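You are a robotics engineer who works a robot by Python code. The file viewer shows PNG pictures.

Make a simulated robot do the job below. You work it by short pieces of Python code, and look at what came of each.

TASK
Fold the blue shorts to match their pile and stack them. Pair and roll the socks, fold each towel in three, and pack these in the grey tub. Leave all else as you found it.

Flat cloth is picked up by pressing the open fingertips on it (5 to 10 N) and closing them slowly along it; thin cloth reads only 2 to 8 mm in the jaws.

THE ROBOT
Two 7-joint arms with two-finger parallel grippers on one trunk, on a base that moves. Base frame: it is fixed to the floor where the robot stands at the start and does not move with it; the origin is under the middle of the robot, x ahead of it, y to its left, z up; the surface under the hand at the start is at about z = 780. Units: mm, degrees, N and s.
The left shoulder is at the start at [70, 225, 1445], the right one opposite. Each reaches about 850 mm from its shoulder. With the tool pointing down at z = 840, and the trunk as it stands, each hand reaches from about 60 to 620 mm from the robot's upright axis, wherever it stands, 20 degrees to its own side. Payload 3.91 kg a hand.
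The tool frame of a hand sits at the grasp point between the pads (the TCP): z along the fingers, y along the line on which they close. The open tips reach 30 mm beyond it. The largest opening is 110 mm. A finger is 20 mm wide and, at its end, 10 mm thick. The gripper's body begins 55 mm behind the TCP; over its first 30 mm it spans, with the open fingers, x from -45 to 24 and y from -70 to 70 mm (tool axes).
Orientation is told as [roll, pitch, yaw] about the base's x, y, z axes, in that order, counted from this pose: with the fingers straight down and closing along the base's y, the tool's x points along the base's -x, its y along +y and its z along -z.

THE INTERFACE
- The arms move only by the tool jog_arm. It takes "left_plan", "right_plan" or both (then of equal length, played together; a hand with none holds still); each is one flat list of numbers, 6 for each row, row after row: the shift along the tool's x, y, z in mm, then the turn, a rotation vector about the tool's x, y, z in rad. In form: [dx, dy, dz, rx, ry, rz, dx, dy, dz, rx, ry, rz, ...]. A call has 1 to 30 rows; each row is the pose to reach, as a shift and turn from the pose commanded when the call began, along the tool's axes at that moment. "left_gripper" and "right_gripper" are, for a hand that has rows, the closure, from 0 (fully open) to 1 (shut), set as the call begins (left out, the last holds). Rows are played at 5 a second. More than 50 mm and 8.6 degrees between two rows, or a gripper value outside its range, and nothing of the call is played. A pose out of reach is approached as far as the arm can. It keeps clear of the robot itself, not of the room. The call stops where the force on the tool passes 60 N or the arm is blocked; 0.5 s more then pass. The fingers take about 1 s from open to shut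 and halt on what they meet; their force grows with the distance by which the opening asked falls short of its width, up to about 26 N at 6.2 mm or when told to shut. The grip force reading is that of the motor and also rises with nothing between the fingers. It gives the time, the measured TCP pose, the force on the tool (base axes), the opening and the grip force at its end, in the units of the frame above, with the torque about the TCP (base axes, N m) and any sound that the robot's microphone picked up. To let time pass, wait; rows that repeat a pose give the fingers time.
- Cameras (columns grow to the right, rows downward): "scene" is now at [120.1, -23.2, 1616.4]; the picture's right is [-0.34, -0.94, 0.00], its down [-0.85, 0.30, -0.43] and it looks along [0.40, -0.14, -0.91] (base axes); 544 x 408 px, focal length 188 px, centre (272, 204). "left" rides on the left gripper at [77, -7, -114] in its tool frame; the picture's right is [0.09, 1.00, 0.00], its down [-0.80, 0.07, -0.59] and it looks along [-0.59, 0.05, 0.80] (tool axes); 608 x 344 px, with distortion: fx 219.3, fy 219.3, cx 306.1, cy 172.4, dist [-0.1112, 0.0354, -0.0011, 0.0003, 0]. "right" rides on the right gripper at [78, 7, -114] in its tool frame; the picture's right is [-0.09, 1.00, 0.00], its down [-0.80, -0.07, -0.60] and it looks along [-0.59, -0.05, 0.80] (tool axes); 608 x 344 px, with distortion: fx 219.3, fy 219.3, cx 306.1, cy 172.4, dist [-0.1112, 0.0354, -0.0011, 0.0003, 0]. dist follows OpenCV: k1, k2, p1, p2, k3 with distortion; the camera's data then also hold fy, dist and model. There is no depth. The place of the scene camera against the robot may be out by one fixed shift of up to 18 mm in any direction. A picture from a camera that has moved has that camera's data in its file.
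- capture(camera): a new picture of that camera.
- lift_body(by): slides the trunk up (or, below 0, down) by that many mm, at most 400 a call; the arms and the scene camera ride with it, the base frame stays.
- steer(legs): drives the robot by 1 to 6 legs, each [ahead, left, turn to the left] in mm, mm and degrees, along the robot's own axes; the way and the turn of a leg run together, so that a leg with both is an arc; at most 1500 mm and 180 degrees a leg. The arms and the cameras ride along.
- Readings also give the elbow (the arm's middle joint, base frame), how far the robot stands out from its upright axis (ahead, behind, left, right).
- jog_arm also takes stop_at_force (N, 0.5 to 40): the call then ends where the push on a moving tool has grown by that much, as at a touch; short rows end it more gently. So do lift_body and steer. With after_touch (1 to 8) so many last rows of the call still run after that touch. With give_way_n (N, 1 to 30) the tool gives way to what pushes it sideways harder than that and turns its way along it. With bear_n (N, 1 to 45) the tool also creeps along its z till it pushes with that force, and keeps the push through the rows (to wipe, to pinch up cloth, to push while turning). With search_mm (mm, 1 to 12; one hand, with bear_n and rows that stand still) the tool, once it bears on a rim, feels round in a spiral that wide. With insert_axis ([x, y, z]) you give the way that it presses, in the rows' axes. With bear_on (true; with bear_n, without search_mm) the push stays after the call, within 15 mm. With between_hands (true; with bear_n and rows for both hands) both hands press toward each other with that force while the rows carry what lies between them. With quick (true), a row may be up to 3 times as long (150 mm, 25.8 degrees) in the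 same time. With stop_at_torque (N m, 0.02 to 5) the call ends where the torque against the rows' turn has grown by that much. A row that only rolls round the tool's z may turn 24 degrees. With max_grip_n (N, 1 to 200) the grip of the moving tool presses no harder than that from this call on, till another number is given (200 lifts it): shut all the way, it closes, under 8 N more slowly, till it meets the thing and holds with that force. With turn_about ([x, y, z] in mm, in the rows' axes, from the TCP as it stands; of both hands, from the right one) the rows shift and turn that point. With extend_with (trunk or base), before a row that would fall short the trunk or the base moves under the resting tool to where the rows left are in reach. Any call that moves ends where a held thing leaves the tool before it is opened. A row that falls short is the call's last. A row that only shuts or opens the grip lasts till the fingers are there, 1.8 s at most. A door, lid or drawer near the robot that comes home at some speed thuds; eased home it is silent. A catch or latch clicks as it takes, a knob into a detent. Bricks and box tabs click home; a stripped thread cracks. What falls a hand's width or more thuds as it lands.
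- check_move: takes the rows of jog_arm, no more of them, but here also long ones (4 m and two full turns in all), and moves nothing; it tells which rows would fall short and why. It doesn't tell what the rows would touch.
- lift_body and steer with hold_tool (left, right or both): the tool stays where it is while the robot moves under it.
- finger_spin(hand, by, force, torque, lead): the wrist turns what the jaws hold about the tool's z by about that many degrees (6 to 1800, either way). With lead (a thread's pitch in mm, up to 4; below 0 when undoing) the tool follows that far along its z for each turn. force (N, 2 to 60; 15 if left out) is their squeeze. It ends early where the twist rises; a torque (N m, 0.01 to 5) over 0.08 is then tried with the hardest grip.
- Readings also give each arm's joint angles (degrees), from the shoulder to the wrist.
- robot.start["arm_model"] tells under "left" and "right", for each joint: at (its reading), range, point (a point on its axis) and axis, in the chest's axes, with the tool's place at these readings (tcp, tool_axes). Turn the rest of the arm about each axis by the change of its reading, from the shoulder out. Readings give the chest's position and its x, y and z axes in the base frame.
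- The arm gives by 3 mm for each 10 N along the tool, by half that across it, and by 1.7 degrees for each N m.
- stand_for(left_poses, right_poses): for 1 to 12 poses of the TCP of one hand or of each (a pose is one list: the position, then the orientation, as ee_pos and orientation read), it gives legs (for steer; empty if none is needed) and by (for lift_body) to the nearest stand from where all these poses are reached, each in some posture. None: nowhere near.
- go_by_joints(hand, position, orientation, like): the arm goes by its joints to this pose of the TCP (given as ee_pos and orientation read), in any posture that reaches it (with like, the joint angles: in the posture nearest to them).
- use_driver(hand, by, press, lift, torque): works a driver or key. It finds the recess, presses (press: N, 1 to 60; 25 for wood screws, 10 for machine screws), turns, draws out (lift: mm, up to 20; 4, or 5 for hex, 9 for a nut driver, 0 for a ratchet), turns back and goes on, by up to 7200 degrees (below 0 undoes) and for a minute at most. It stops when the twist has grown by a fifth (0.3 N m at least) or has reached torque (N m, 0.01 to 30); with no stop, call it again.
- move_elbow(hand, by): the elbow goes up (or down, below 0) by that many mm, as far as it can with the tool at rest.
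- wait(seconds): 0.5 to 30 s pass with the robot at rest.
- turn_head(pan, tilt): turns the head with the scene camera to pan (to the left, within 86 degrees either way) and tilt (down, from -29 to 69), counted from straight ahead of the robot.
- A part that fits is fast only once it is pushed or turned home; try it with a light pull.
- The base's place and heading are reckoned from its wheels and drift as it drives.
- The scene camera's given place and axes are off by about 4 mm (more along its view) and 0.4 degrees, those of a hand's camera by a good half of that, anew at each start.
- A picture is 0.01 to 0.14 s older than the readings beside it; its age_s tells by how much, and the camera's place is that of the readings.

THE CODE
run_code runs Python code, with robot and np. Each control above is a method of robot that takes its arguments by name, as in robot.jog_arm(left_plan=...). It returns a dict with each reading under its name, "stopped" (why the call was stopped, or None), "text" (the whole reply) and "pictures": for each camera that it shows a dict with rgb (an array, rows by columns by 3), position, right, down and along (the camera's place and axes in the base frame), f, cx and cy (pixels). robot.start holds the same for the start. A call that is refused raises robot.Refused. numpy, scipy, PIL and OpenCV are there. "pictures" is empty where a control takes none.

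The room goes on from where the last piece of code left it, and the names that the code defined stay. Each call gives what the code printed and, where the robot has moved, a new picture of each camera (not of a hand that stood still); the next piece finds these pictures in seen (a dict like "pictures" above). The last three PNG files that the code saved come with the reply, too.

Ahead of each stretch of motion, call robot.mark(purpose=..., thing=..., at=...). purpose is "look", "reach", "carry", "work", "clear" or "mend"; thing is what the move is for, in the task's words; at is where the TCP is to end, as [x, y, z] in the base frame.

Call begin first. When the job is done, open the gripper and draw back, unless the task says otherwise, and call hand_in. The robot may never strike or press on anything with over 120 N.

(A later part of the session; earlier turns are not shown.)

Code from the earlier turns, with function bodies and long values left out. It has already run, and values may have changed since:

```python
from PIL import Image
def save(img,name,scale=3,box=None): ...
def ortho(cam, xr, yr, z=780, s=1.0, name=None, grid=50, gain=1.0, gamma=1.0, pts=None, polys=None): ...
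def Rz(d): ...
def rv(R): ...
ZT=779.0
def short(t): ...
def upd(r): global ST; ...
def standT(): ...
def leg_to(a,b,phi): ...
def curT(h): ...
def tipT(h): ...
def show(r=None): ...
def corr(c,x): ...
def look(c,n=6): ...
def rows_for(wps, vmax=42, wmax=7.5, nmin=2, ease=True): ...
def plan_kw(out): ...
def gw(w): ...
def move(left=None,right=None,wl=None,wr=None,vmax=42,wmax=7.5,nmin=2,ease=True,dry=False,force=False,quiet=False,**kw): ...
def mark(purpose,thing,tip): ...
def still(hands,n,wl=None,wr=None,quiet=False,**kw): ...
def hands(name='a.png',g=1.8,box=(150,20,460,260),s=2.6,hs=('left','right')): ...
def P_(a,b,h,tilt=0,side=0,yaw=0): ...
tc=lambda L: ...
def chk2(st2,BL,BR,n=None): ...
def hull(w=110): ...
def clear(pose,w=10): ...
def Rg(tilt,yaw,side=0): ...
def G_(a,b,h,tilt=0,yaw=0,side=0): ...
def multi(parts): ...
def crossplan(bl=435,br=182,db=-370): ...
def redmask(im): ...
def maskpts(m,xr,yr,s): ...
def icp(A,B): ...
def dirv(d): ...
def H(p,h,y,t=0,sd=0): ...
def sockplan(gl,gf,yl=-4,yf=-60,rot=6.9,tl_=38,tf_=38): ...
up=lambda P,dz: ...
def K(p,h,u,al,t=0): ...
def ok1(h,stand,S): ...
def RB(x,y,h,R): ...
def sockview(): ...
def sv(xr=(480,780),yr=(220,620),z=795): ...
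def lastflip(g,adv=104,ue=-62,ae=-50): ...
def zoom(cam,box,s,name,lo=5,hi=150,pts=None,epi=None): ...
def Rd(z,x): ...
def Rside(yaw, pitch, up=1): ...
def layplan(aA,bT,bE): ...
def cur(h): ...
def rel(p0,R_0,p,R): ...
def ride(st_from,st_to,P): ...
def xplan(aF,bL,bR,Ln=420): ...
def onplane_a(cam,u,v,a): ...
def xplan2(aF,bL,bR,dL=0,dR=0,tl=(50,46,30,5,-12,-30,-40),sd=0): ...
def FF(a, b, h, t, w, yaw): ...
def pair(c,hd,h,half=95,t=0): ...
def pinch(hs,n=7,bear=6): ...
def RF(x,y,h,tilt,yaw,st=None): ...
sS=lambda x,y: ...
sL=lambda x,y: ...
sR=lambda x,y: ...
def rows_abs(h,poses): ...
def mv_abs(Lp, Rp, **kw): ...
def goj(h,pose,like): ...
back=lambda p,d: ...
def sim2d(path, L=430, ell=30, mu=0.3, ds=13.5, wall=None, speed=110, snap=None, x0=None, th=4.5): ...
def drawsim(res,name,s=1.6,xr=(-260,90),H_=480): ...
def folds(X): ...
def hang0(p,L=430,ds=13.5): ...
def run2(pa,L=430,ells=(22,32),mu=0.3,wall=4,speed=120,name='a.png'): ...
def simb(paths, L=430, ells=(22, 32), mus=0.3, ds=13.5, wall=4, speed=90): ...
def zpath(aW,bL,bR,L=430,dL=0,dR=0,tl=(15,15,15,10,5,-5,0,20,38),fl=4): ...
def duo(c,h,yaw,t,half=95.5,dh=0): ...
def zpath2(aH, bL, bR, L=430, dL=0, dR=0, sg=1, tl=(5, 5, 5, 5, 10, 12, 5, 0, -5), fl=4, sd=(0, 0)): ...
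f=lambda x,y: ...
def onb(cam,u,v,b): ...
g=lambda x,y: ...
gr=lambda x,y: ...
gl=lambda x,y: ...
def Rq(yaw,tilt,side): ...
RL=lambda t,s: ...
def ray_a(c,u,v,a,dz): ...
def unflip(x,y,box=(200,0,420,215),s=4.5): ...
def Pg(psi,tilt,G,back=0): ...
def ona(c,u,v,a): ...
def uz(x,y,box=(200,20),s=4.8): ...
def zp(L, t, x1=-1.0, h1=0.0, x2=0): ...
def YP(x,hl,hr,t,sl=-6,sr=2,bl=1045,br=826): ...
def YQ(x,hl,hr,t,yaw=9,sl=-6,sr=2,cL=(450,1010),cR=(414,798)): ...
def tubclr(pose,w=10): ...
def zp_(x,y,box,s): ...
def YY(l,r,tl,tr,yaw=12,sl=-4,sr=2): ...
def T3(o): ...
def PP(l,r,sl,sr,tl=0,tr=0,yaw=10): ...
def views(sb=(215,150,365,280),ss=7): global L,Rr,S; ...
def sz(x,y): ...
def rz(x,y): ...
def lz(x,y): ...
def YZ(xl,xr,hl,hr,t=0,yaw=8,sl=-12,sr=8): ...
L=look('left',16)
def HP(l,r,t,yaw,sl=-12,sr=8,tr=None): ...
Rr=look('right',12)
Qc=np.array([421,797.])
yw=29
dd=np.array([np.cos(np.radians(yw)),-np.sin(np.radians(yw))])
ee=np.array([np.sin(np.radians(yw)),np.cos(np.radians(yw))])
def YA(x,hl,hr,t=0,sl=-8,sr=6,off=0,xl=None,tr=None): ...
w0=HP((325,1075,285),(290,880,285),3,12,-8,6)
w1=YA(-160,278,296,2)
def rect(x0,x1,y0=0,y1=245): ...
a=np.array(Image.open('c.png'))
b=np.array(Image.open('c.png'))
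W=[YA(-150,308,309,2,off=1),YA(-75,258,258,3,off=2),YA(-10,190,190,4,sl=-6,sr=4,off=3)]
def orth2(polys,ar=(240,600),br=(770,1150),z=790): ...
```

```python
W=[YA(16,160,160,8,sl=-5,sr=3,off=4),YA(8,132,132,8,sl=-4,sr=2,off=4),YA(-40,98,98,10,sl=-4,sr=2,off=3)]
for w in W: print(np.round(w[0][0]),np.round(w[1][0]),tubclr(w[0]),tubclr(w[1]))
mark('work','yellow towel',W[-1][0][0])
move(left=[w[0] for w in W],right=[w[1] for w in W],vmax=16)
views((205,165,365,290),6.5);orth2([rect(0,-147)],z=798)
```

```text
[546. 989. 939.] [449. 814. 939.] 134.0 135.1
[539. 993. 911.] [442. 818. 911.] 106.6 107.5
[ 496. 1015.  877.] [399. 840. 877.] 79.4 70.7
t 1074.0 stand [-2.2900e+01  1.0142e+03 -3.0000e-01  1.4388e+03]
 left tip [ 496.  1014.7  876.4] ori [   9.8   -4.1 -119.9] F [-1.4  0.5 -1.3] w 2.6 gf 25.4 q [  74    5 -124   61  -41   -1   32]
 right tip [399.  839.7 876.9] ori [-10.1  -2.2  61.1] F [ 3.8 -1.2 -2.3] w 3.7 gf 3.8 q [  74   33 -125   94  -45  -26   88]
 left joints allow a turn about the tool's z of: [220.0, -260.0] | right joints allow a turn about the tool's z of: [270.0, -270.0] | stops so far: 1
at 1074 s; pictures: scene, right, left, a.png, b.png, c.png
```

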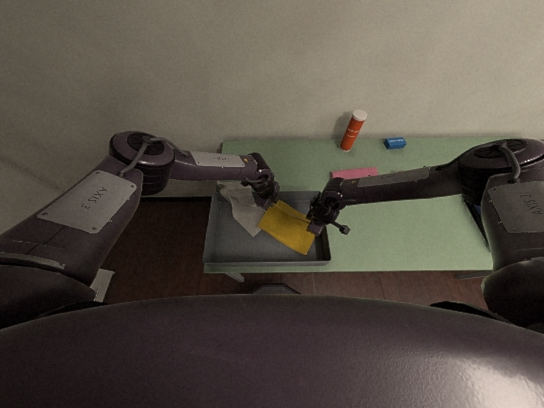

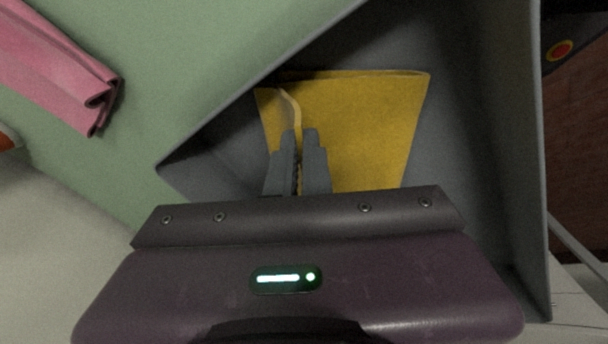

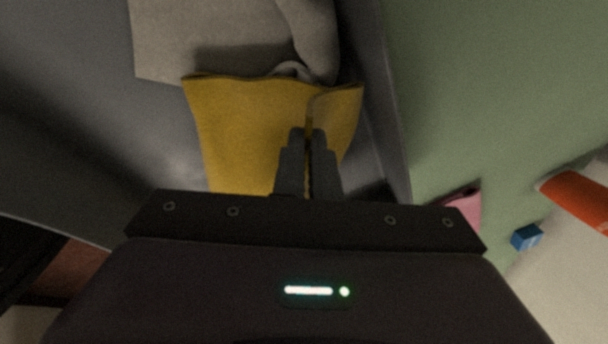

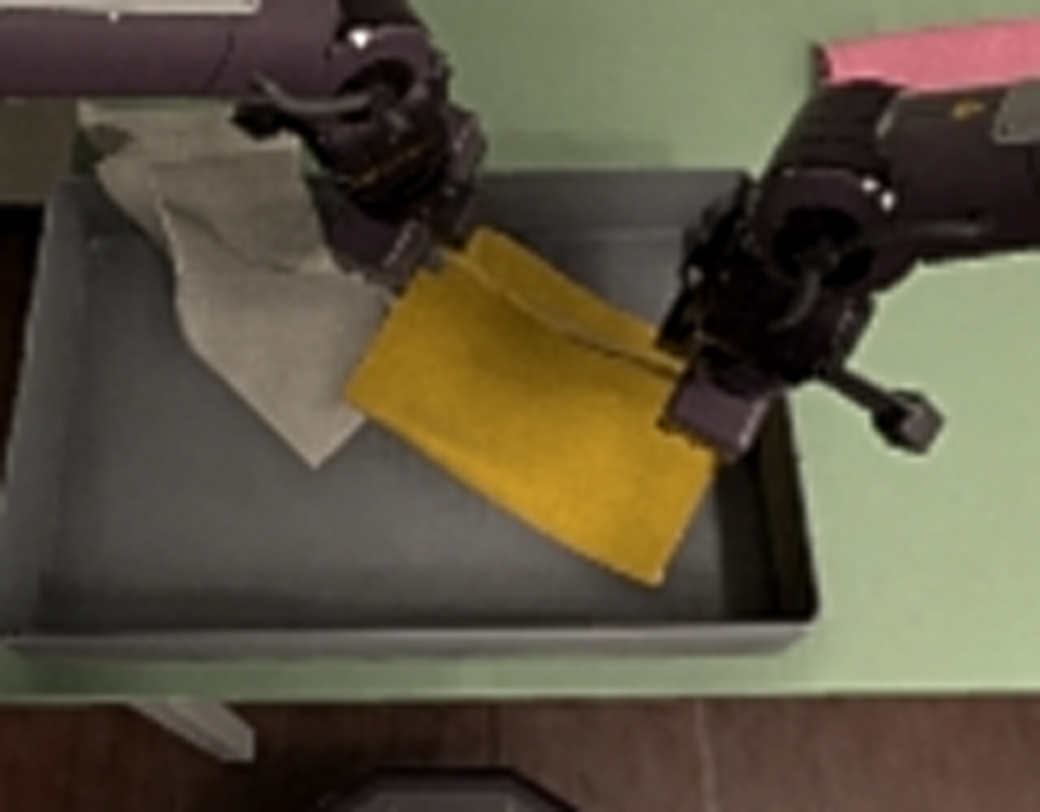

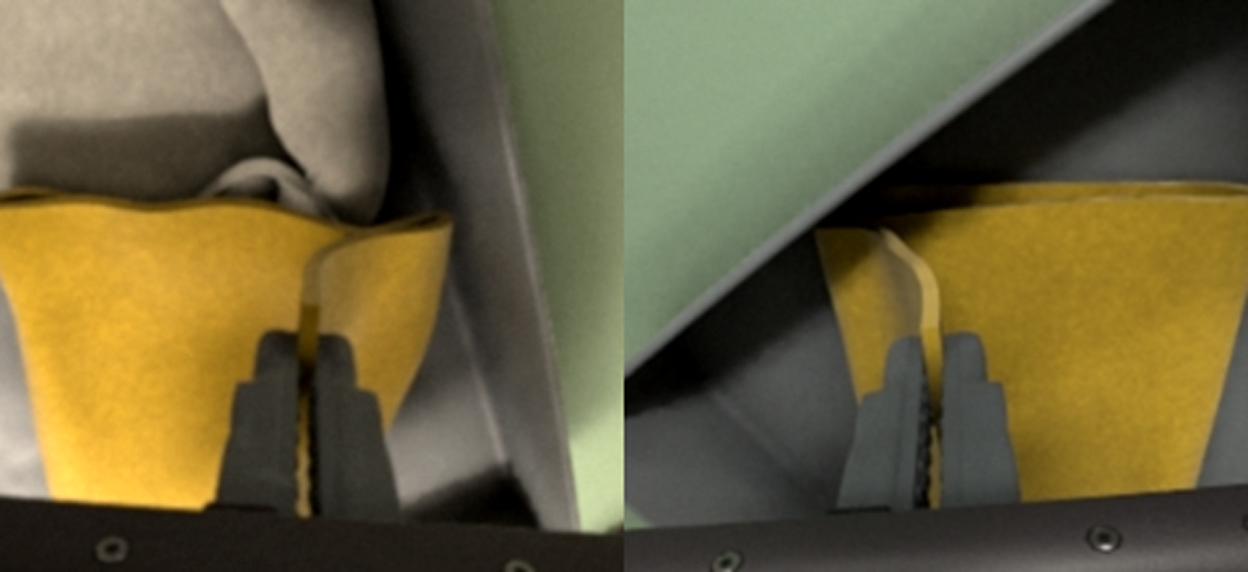

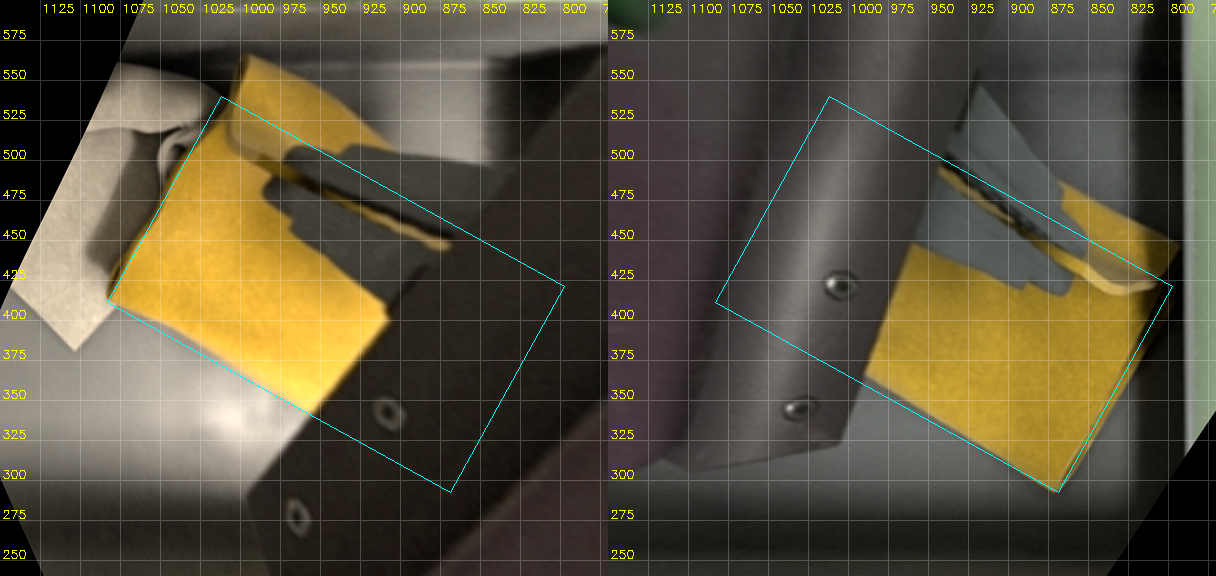

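```python
W=[YA(-72,118,116,12,sl=-4,sr=2,off=3),YA(-104,88,84,15,sl=-4,sr=2,off=2,xl=-100),YA(-124,44,38,18,sl=-3,sr=2,off=2,xl=-118,tr=14)]
for w in W: print(np.round(w[0][0]),np.round(w[1][0]),tubclr(w[0],26),tubclr(w[1],26))
mark('work','yellow towel',W[-1][0][0])
move(left=[w[0] for w in W],right=[w[1] for w in W],vmax=13)
views((205,165,365,290),6.5);orth2([rect(0,-147)],z=800)
```

```text
[ 468. 1030.  897.] [371. 856. 895.] 101.3 85.7
[ 443. 1043.  867.] [343. 870. 863.] 79.1 49.1
[ 427. 1052.  823.] [325. 880. 817.] 52.7 5.4
t 1077.8 stand [-2.2900e+01  1.0142e+03 -3.0000e-01  1.4393e+03]
 left tip [ 427.6 1051.7  822.7] ori [  18.1   -2.8 -120.1] F [ 1.6 -1.6 -3. ] w 2.6 gf 25.8 q [  65   18 -124   77  -26  -21   25]
 right tip [326.  879.1 817.6] ori [-13.9  -1.7  61.5] F [ 1.1  0.7 -0.3] w 3.7 gf 3.1 q [  62   25 -126   92  -40  -41   91]
 left joints allow a turn about the tool's z of: [210.0, -280.0] | right joints allow a turn about the tool's z of: [250.0, -280.0] | stops so far: 1
at 1078 s; pictures: scene, right, left, a.png, b.png, c.png
```

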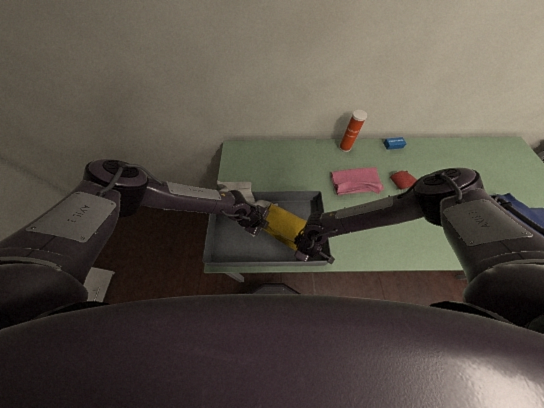

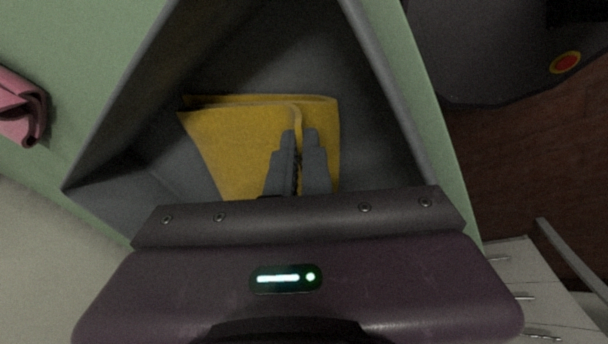

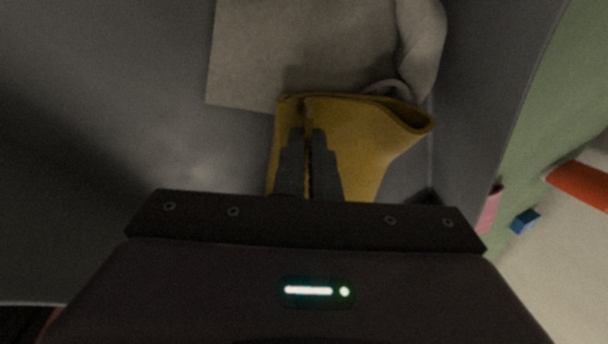

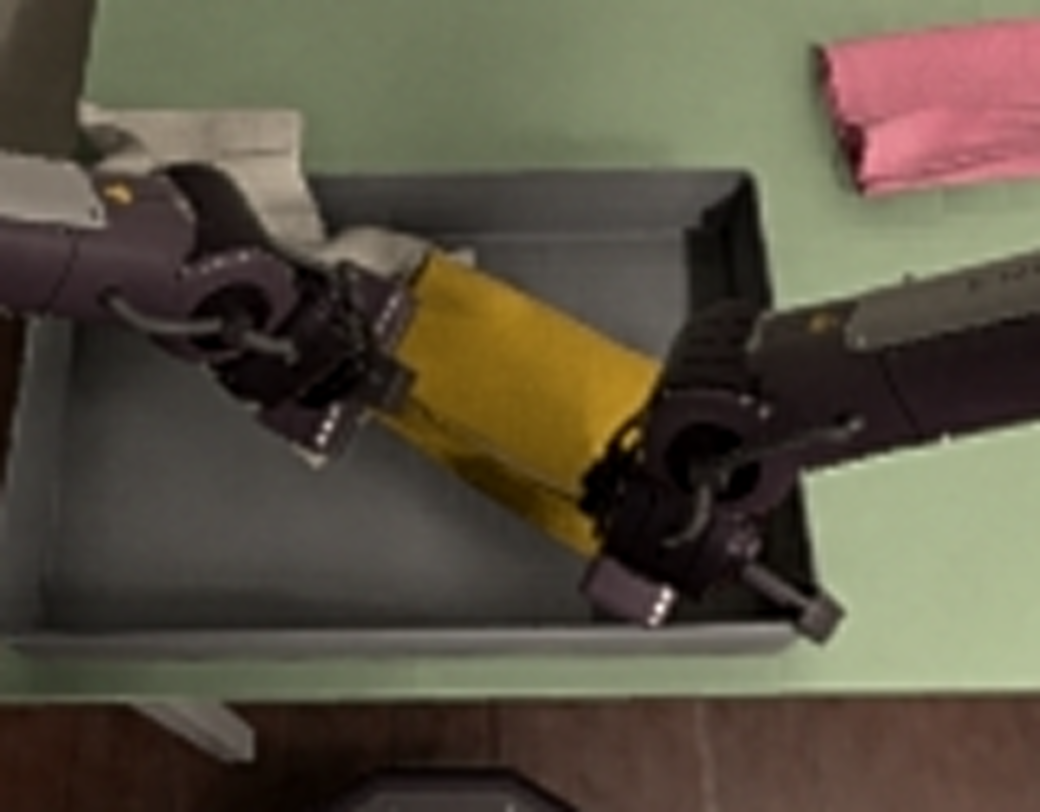

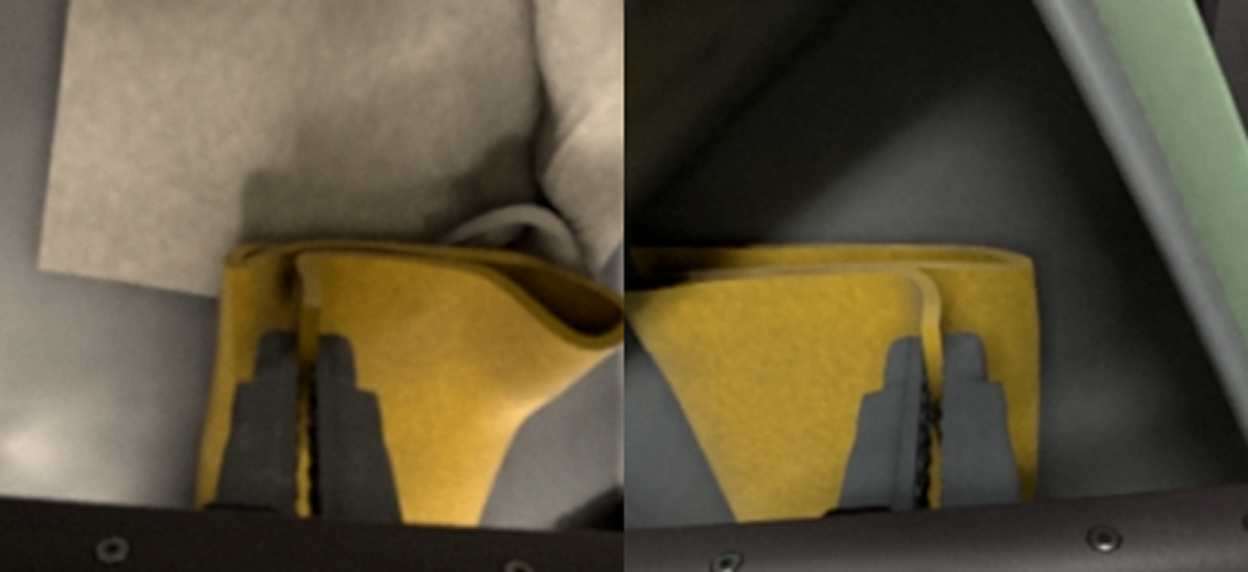

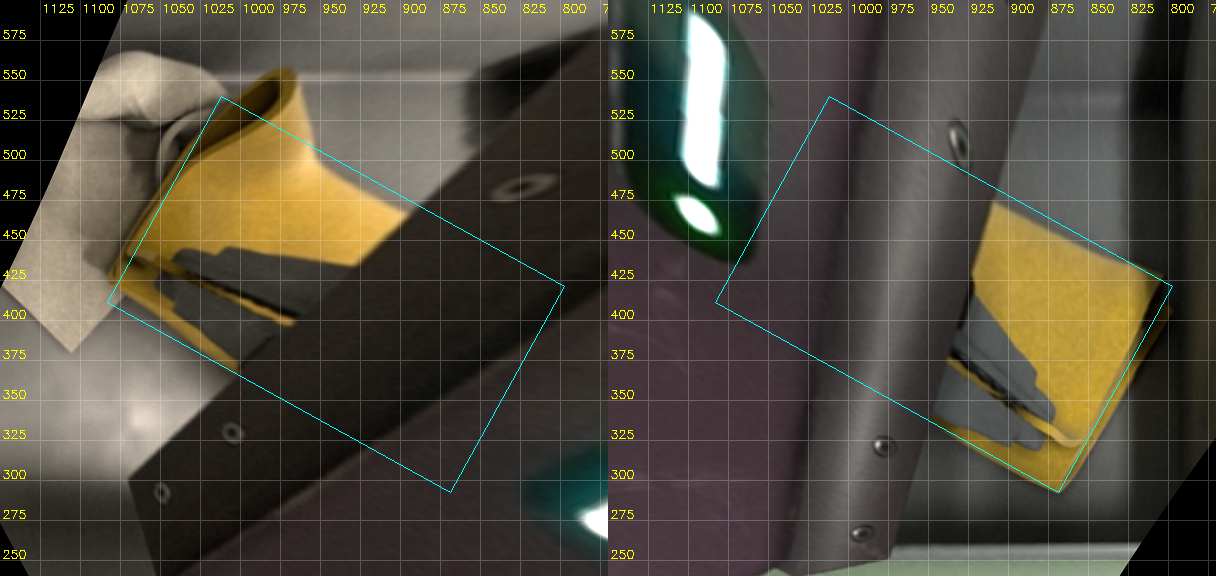

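```python
W=[YA(-128,38,36,14,sl=-3,sr=2,off=2,xl=-121,tr=8),YA(-150,33,34,8,sl=-3,sr=2,off=2,xl=-146,tr=0),YA(-166,42,46,4,sl=-3,sr=2,off=2,xl=-166,tr=-2),YA(-150,150,150,2,sl=-6,sr=4,off=2)]
for w in W: print(np.round(w[0][0]),np.round(w[1][0]),tubclr(w[0],26),tubclr(w[1],26))
assert min(tubclr(w[1],26) for w in W)>4
mark('clear','yellow towel',W[-1][0][0])
move(left=[W[0][0]],right=[W[0][1]],wl=26,wr=26,vmax=10,nmin=3,quiet=True)
move(left=[w[0] for w in W[1:3]],right=[w[1] for w in W[1:3]],vmax=10,quiet=True,stop_at_force=15)
move(left=[W[3][0]],right=[W[3][1]],vmax=35)
views((205,165,365,290),6.5);orth2([rect(0,-147)],z=800)
```

```text
[ 425. 1053.  817.] [322. 882. 815.] 56.1 11.8
[ 403. 1065.  812.] [302. 892. 813.] 46.6 20.1
[ 385. 1075.  821.] [288. 900. 825.] 37.0 31.6
[ 399. 1067.  929.] [302. 892. 929.] 131.5 132.6
t 1083.2 stand [-2.2900e+01  1.0142e+03 -3.0000e-01  1.4388e+03]
 left tip [ 399.4 1067.6  928.9] ori [   2.1   -6.2 -119.1] F [ 0.7 -1.7 -2.3] w 25.7 gf 0.1 q [  77   22 -115   89  -54   -8   37]
 right tip [303.  893.1 928.1] ori [-1.5 -3.9 61.3] F [ 3.  -0.1 -3.8] w 25.7 gf 0.0 q [  74   37 -119  112  -54  -28   98]
 left joints allow a turn about the tool's z of: [230.0, -150.0] | right joints allow a turn about the tool's z of: [80.0, -280.0] | stops so far: 1
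at 1083 s; pictures: scene, right, left, a.png, b.png, c.png
```

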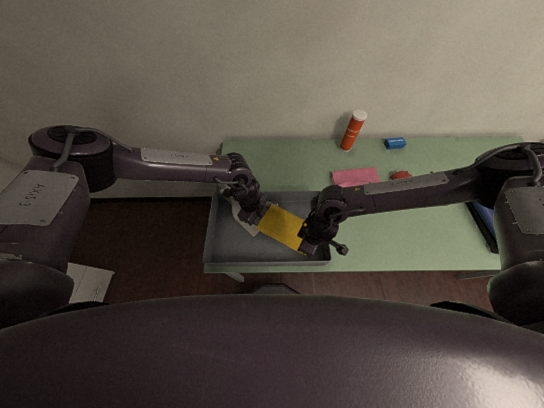

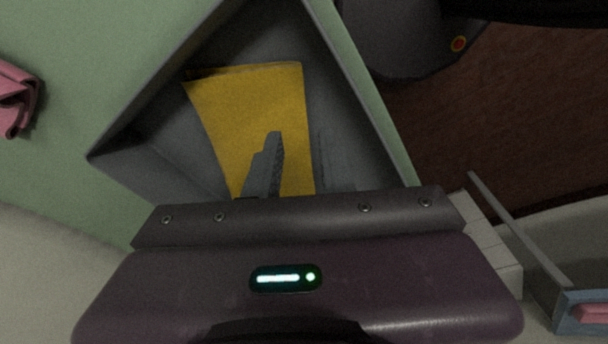

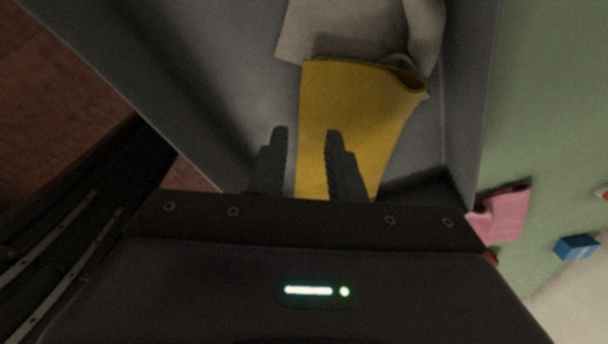

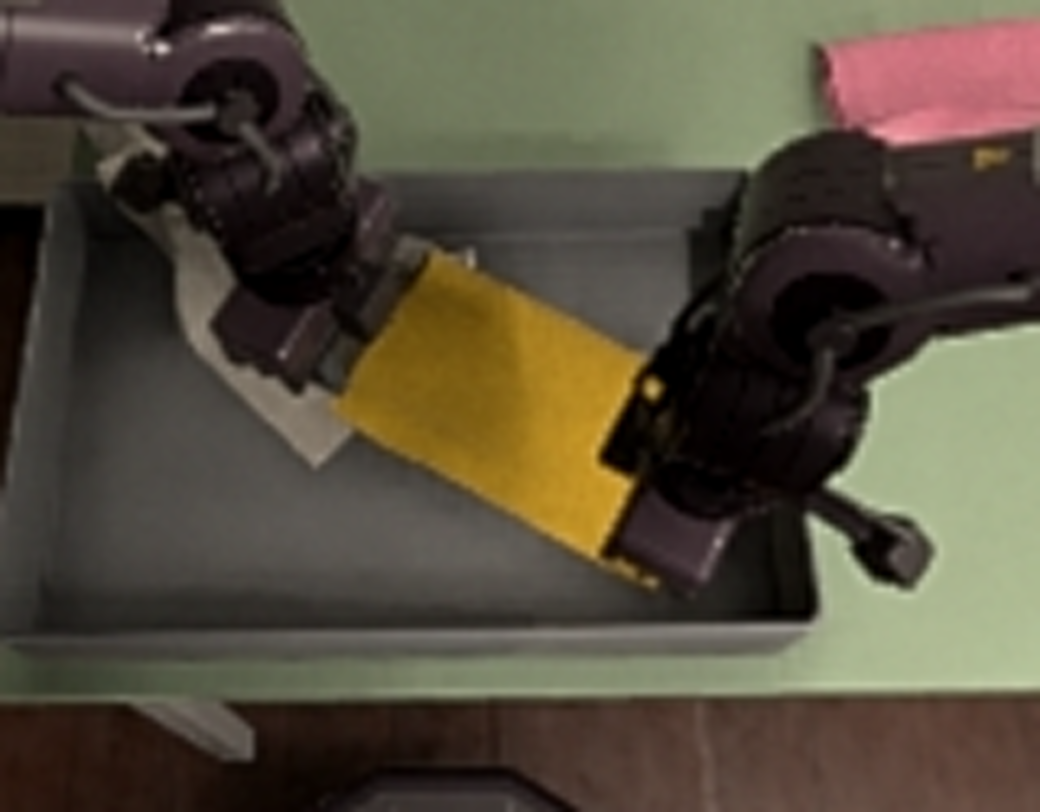

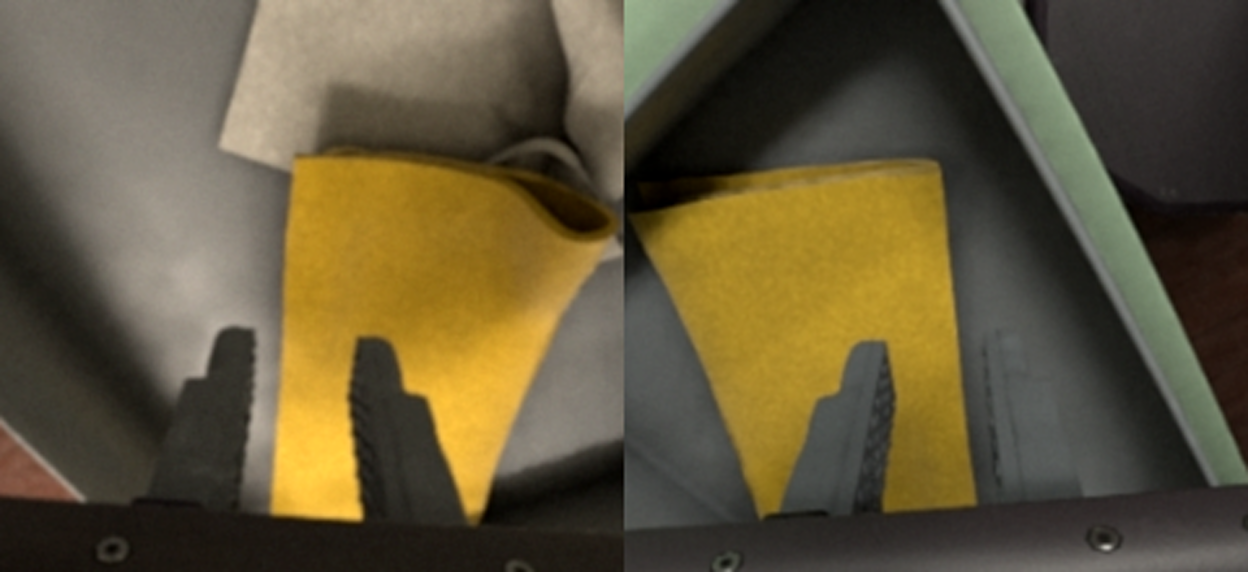

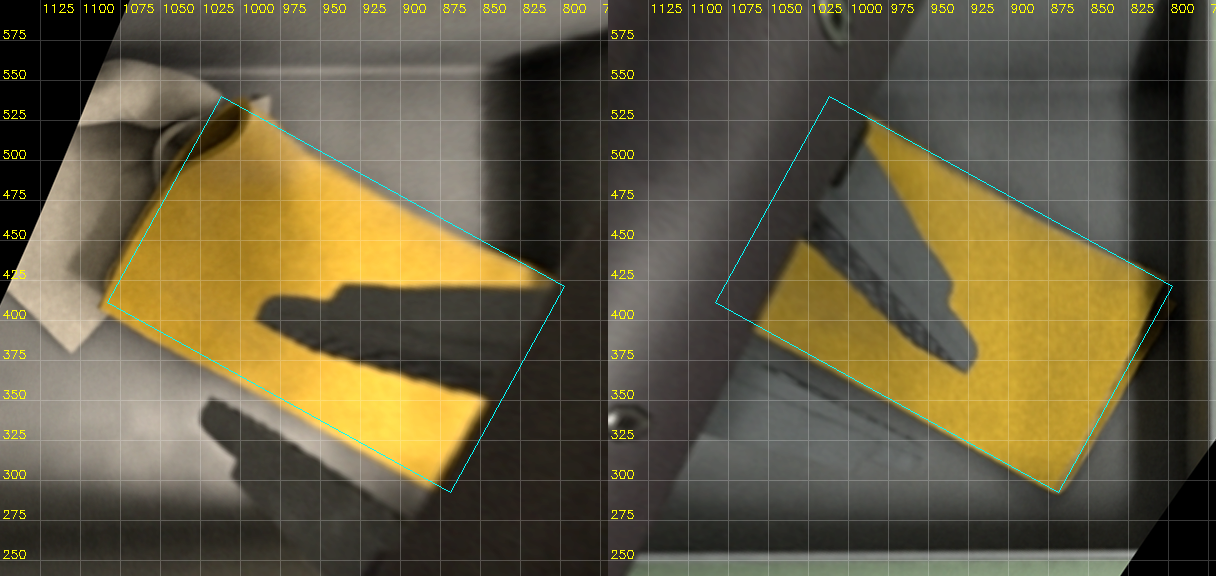

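```python
def onstack(Qp,yaw,x,y,h,hand,side):
    d=np.array([np.cos(np.radians(yaw)),-np.sin(np.radians(yaw))]);e=np.array([np.sin(np.radians(yaw)),np.cos(np.radians(yaw))])
    p=np.array(Qp)+x*d+y*e
    return ([p[0],p[1],ZT+h],Rz(-yaw)@Rg(0,-90 if hand=='left' else 90,side))
def both(Qp,yaw,hl,hr): return onstack(Qp,yaw,-68,200,hl,'left',-3),onstack(Qp,yaw,-73,48,hr,'right',3)
path=[(Qc+np.array([1,4])*s,29-27.5*s) for s in (0,.25,.5,.75,1)]
for q,y in path:
    w=both(q,y,14,13);print(np.round(w[0][0]),np.round(w[1][0]),tubclr(w[0],70),tubclr(w[1],70))
W=[both(q,y,14,13) for q,y in path]
move(left=[w[0] for w in W],right=[w[1] for w in W],dry=True)
zoom(look('left',10),(250,0,520,160),4.4,'a.png',5,170);
```

```text
[ 458. 1005.  793.] [380. 874. 792.] 22.4 19.7
[ 434. 1009.  793.] [372. 870. 792.] 45.6 21.2
[ 409. 1010.  793.] [364. 865. 792.] 68.3 22.4
[ 384. 1008.  793.] [357. 858. 792.] 46.5 20.5
[ 359. 1003.  793.] [350. 851. 792.] 26.2 17.5
rows 12 every row is in reach
at 1083 s; pictures: scene, a.png
```

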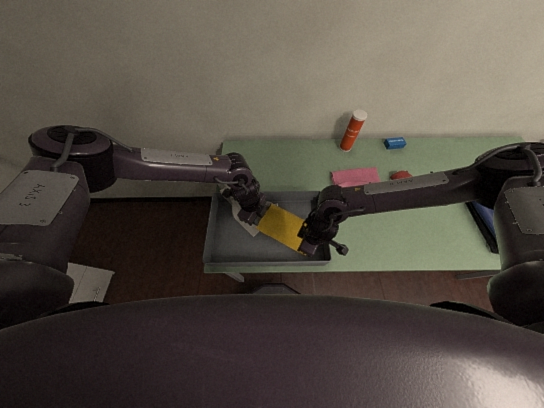

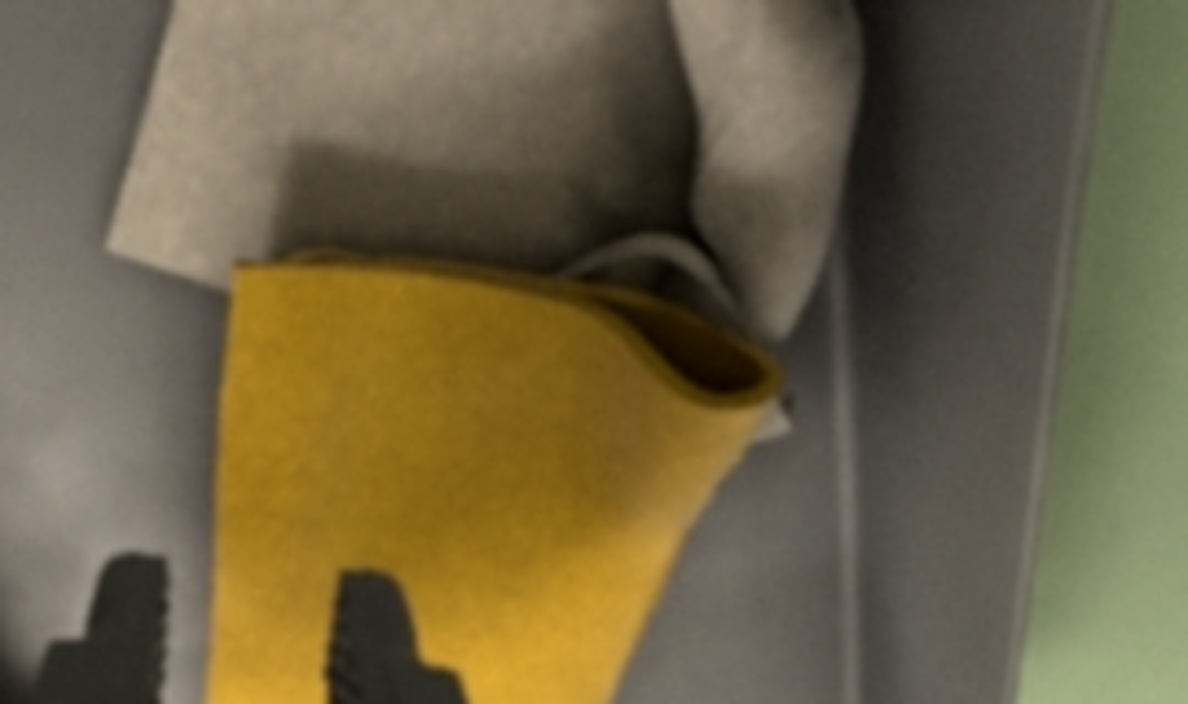

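```python
q,y=path[0]
w0=both(q,y,70,65);w1=both(q,y,30,25)
mark('reach','yellow towel',w1[0][0])
move(left=[w0[0],w1[0]],right=[w0[1],w1[1]],wl=70,wr=70,vmax=25,quiet=True)
still(['left','right'],6,bear_n=4.5)
hl=tipT('left')[2]-ZT;hr=tipT('right')[2]-ZT;print(hl,hr)
views((205,165,365,290),6.5)
```

```text
t 1087.4 stand [-2.2900e+01  1.0142e+03 -3.0000e-01  1.4390e+03]
 left tip [ 458.8 1004.8  796. ] ori [  -0.2   -3.  -119.2] F [-1.  -0.8  4.4] w 69.5 gf 0.1 q [  57  -14 -126   24  -49   11   22]
 right tip [381.2 874.3 800.2] ori [-0.3 -3.3 60.9] F [3.8 0.4 2.7] w 70.2 gf 0.0 q [  63   25 -122   76  -39  -14   80]
 left joints allow a turn about the tool's z of: [210.0, -40.0] | right joints allow a turn about the tool's z of: [240.0, -270.0] | stops so far: 1
17.04129647714865 21.150156052257216
at 1088 s; pictures: scene, right, left, a.png, b.png
```

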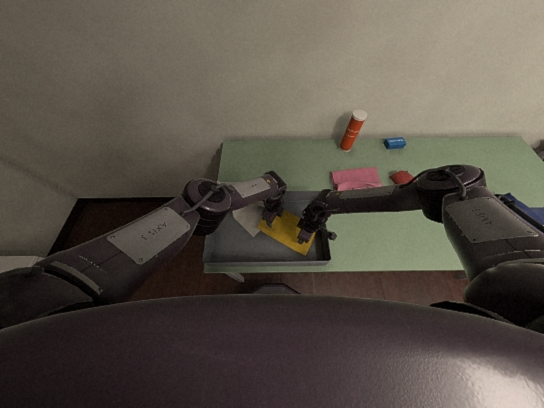

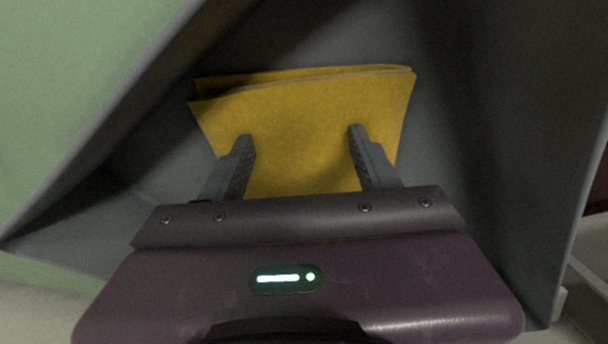

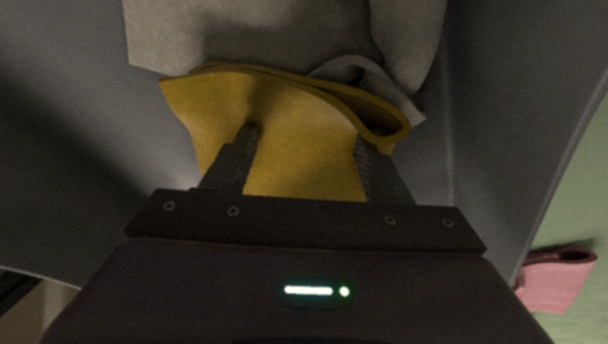

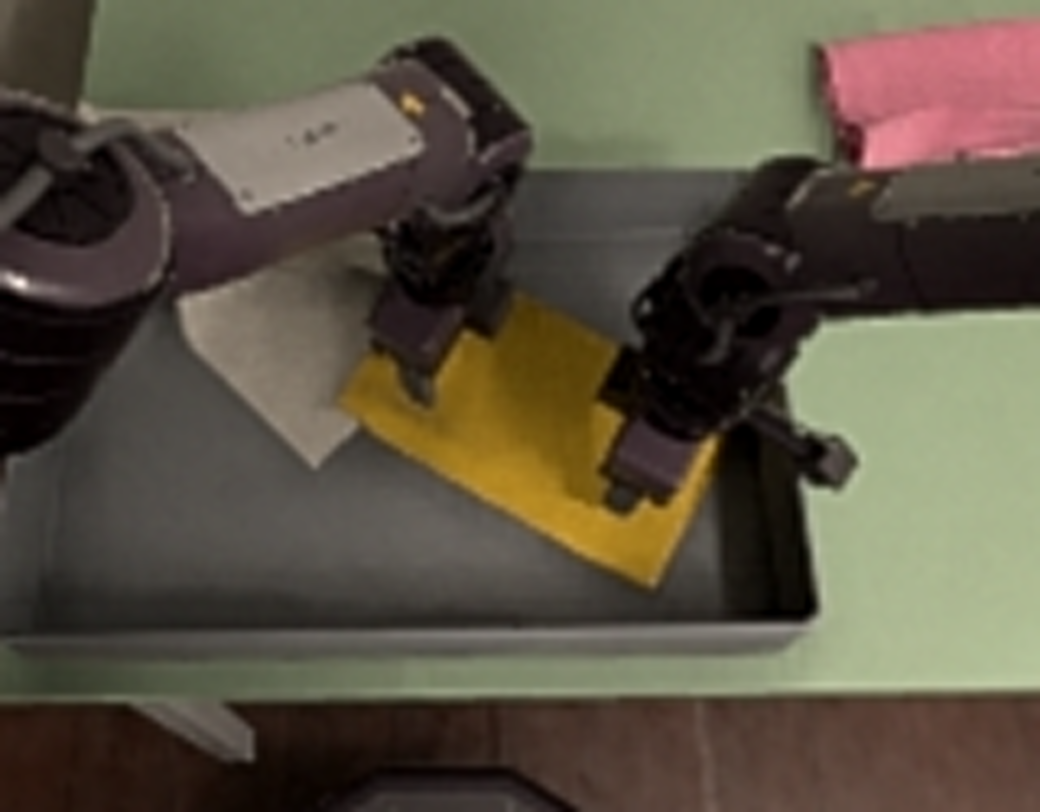

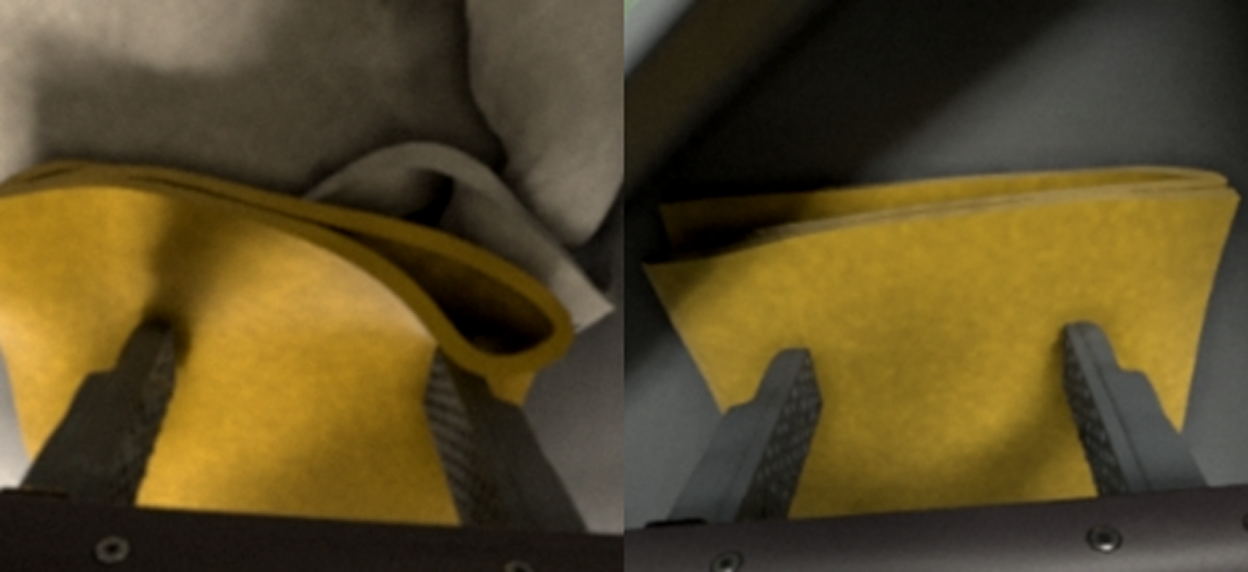

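```python
def sp(s): return (Qc+np.array([1,4])*s,29-27.5*s)
still(['left','right'],3,bear_n=5,quiet=True)
hl=curT('left')[0][2]-30-ZT;hl=tipT('left')[2]-ZT;hr=tipT('right')[2]-ZT;print(hl,hr)
W=[both(*sp(s),hl,hr) for s in (0.17,0.35)]
mark('work','yellow towel',both(*sp(1),hl,hr)[0][0])
move(left=[w[0] for w in W],right=[w[1] for w in W],vmax=8,wmax=2,bear_n=5)
views((205,165,365,290),6.5)
```

```text
16.64129647714867 19.75015605225724
t 1090.2 stand [-2.2900e+01  1.0142e+03 -3.0000e-01  1.4390e+03]
 left tip [ 423.9 1009.9  795.4] ori [   0.4   -2.8 -109.6] F [ 2.7 -2.4  3.8] w 69.5 gf 0.1 q [  58   -3 -118   44  -48   -4   34]
 right tip [369.5 868.9 795.7] ori [-0.  -3.1 70.3] F [5.6 2.8 3.9] w 70.0 gf 0.0 q [  64   25 -125   77  -37  -13   72]
 left joints allow a turn about the tool's z of: [230.0, -240.0] | right joints allow a turn about the tool's z of: [250.0, -260.0] | stops so far: 1
at 1090 s; pictures: scene, right, left, a.png, b.png
```

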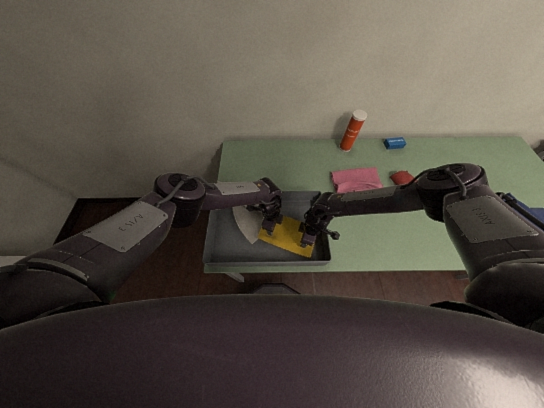

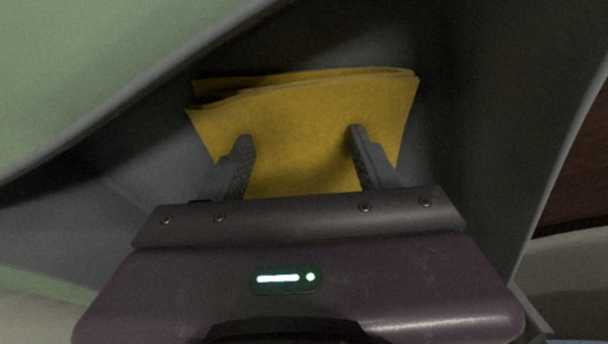

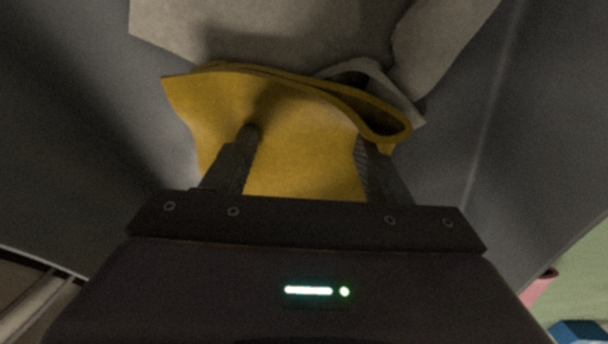

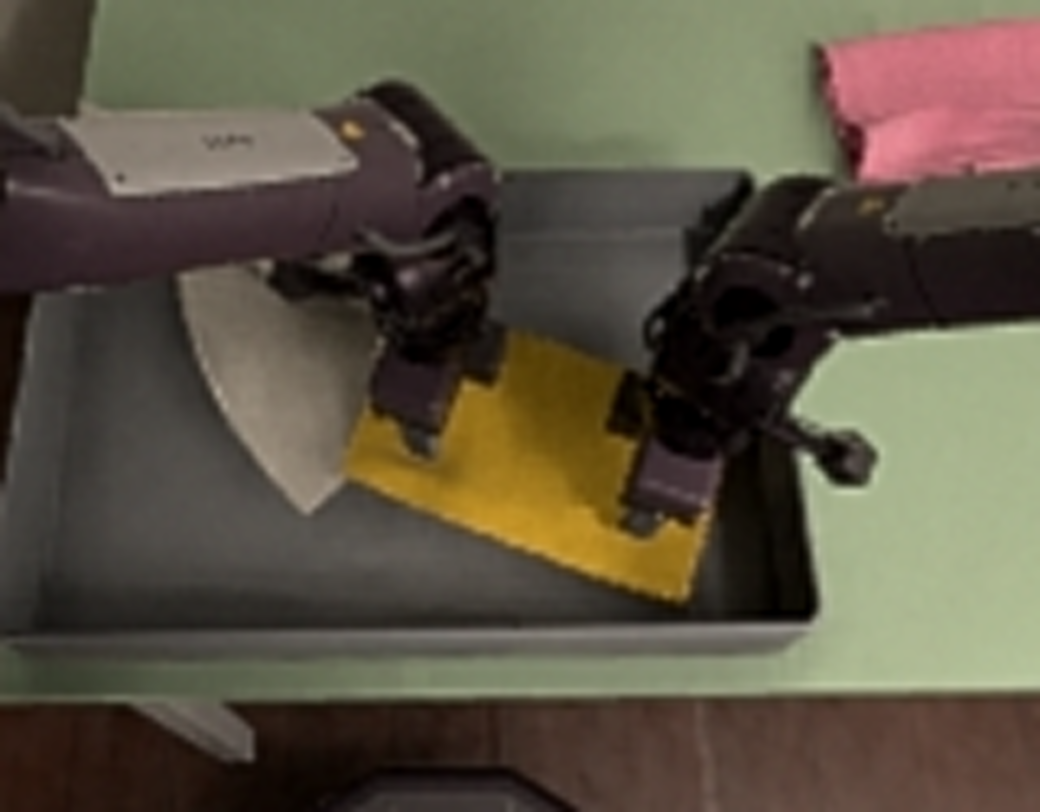

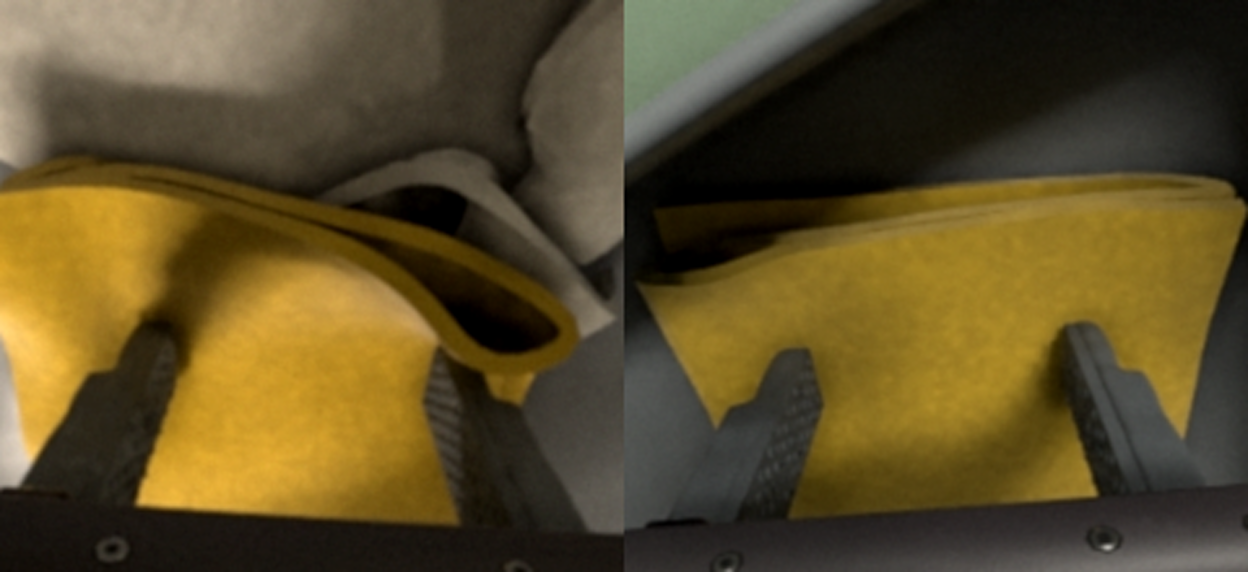

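```python
hl=tipT('left')[2]-ZT;hr=tipT('right')[2]-ZT
W=[both(*sp(s),hl,hr) for s in (0.55,0.75)]
move(left=[w[0] for w in W],right=[w[1] for w in W],vmax=10,wmax=2.5,bear_n=5)
views((205,165,365,290),6.5)
```

```text
t 1091.9 stand [-2.2900e+01  1.0142e+03 -3.0000e-01  1.4390e+03]
 left tip [ 383.6 1007.2  794.5] ori [  0.   -2.9 -98.3] F [ 2.6 -0.2  5.3] w 69.5 gf 0.0 q [  56    2 -113   56  -49  -13   46]
 right tip [356.9 858.5 795.1] ori [ 0.2 -2.7 81.9] F [3.3 3.5 5.8] w 70.0 gf 0.1 q [  65   26 -128   79  -36  -13   62]
 left joints allow a turn about the tool's z of: [240.0, -240.0] | right joints allow a turn about the tool's z of: [270.0, -240.0] | stops so far: 1
at 1092 s; pictures: scene, right, left, a.png, b.png
```

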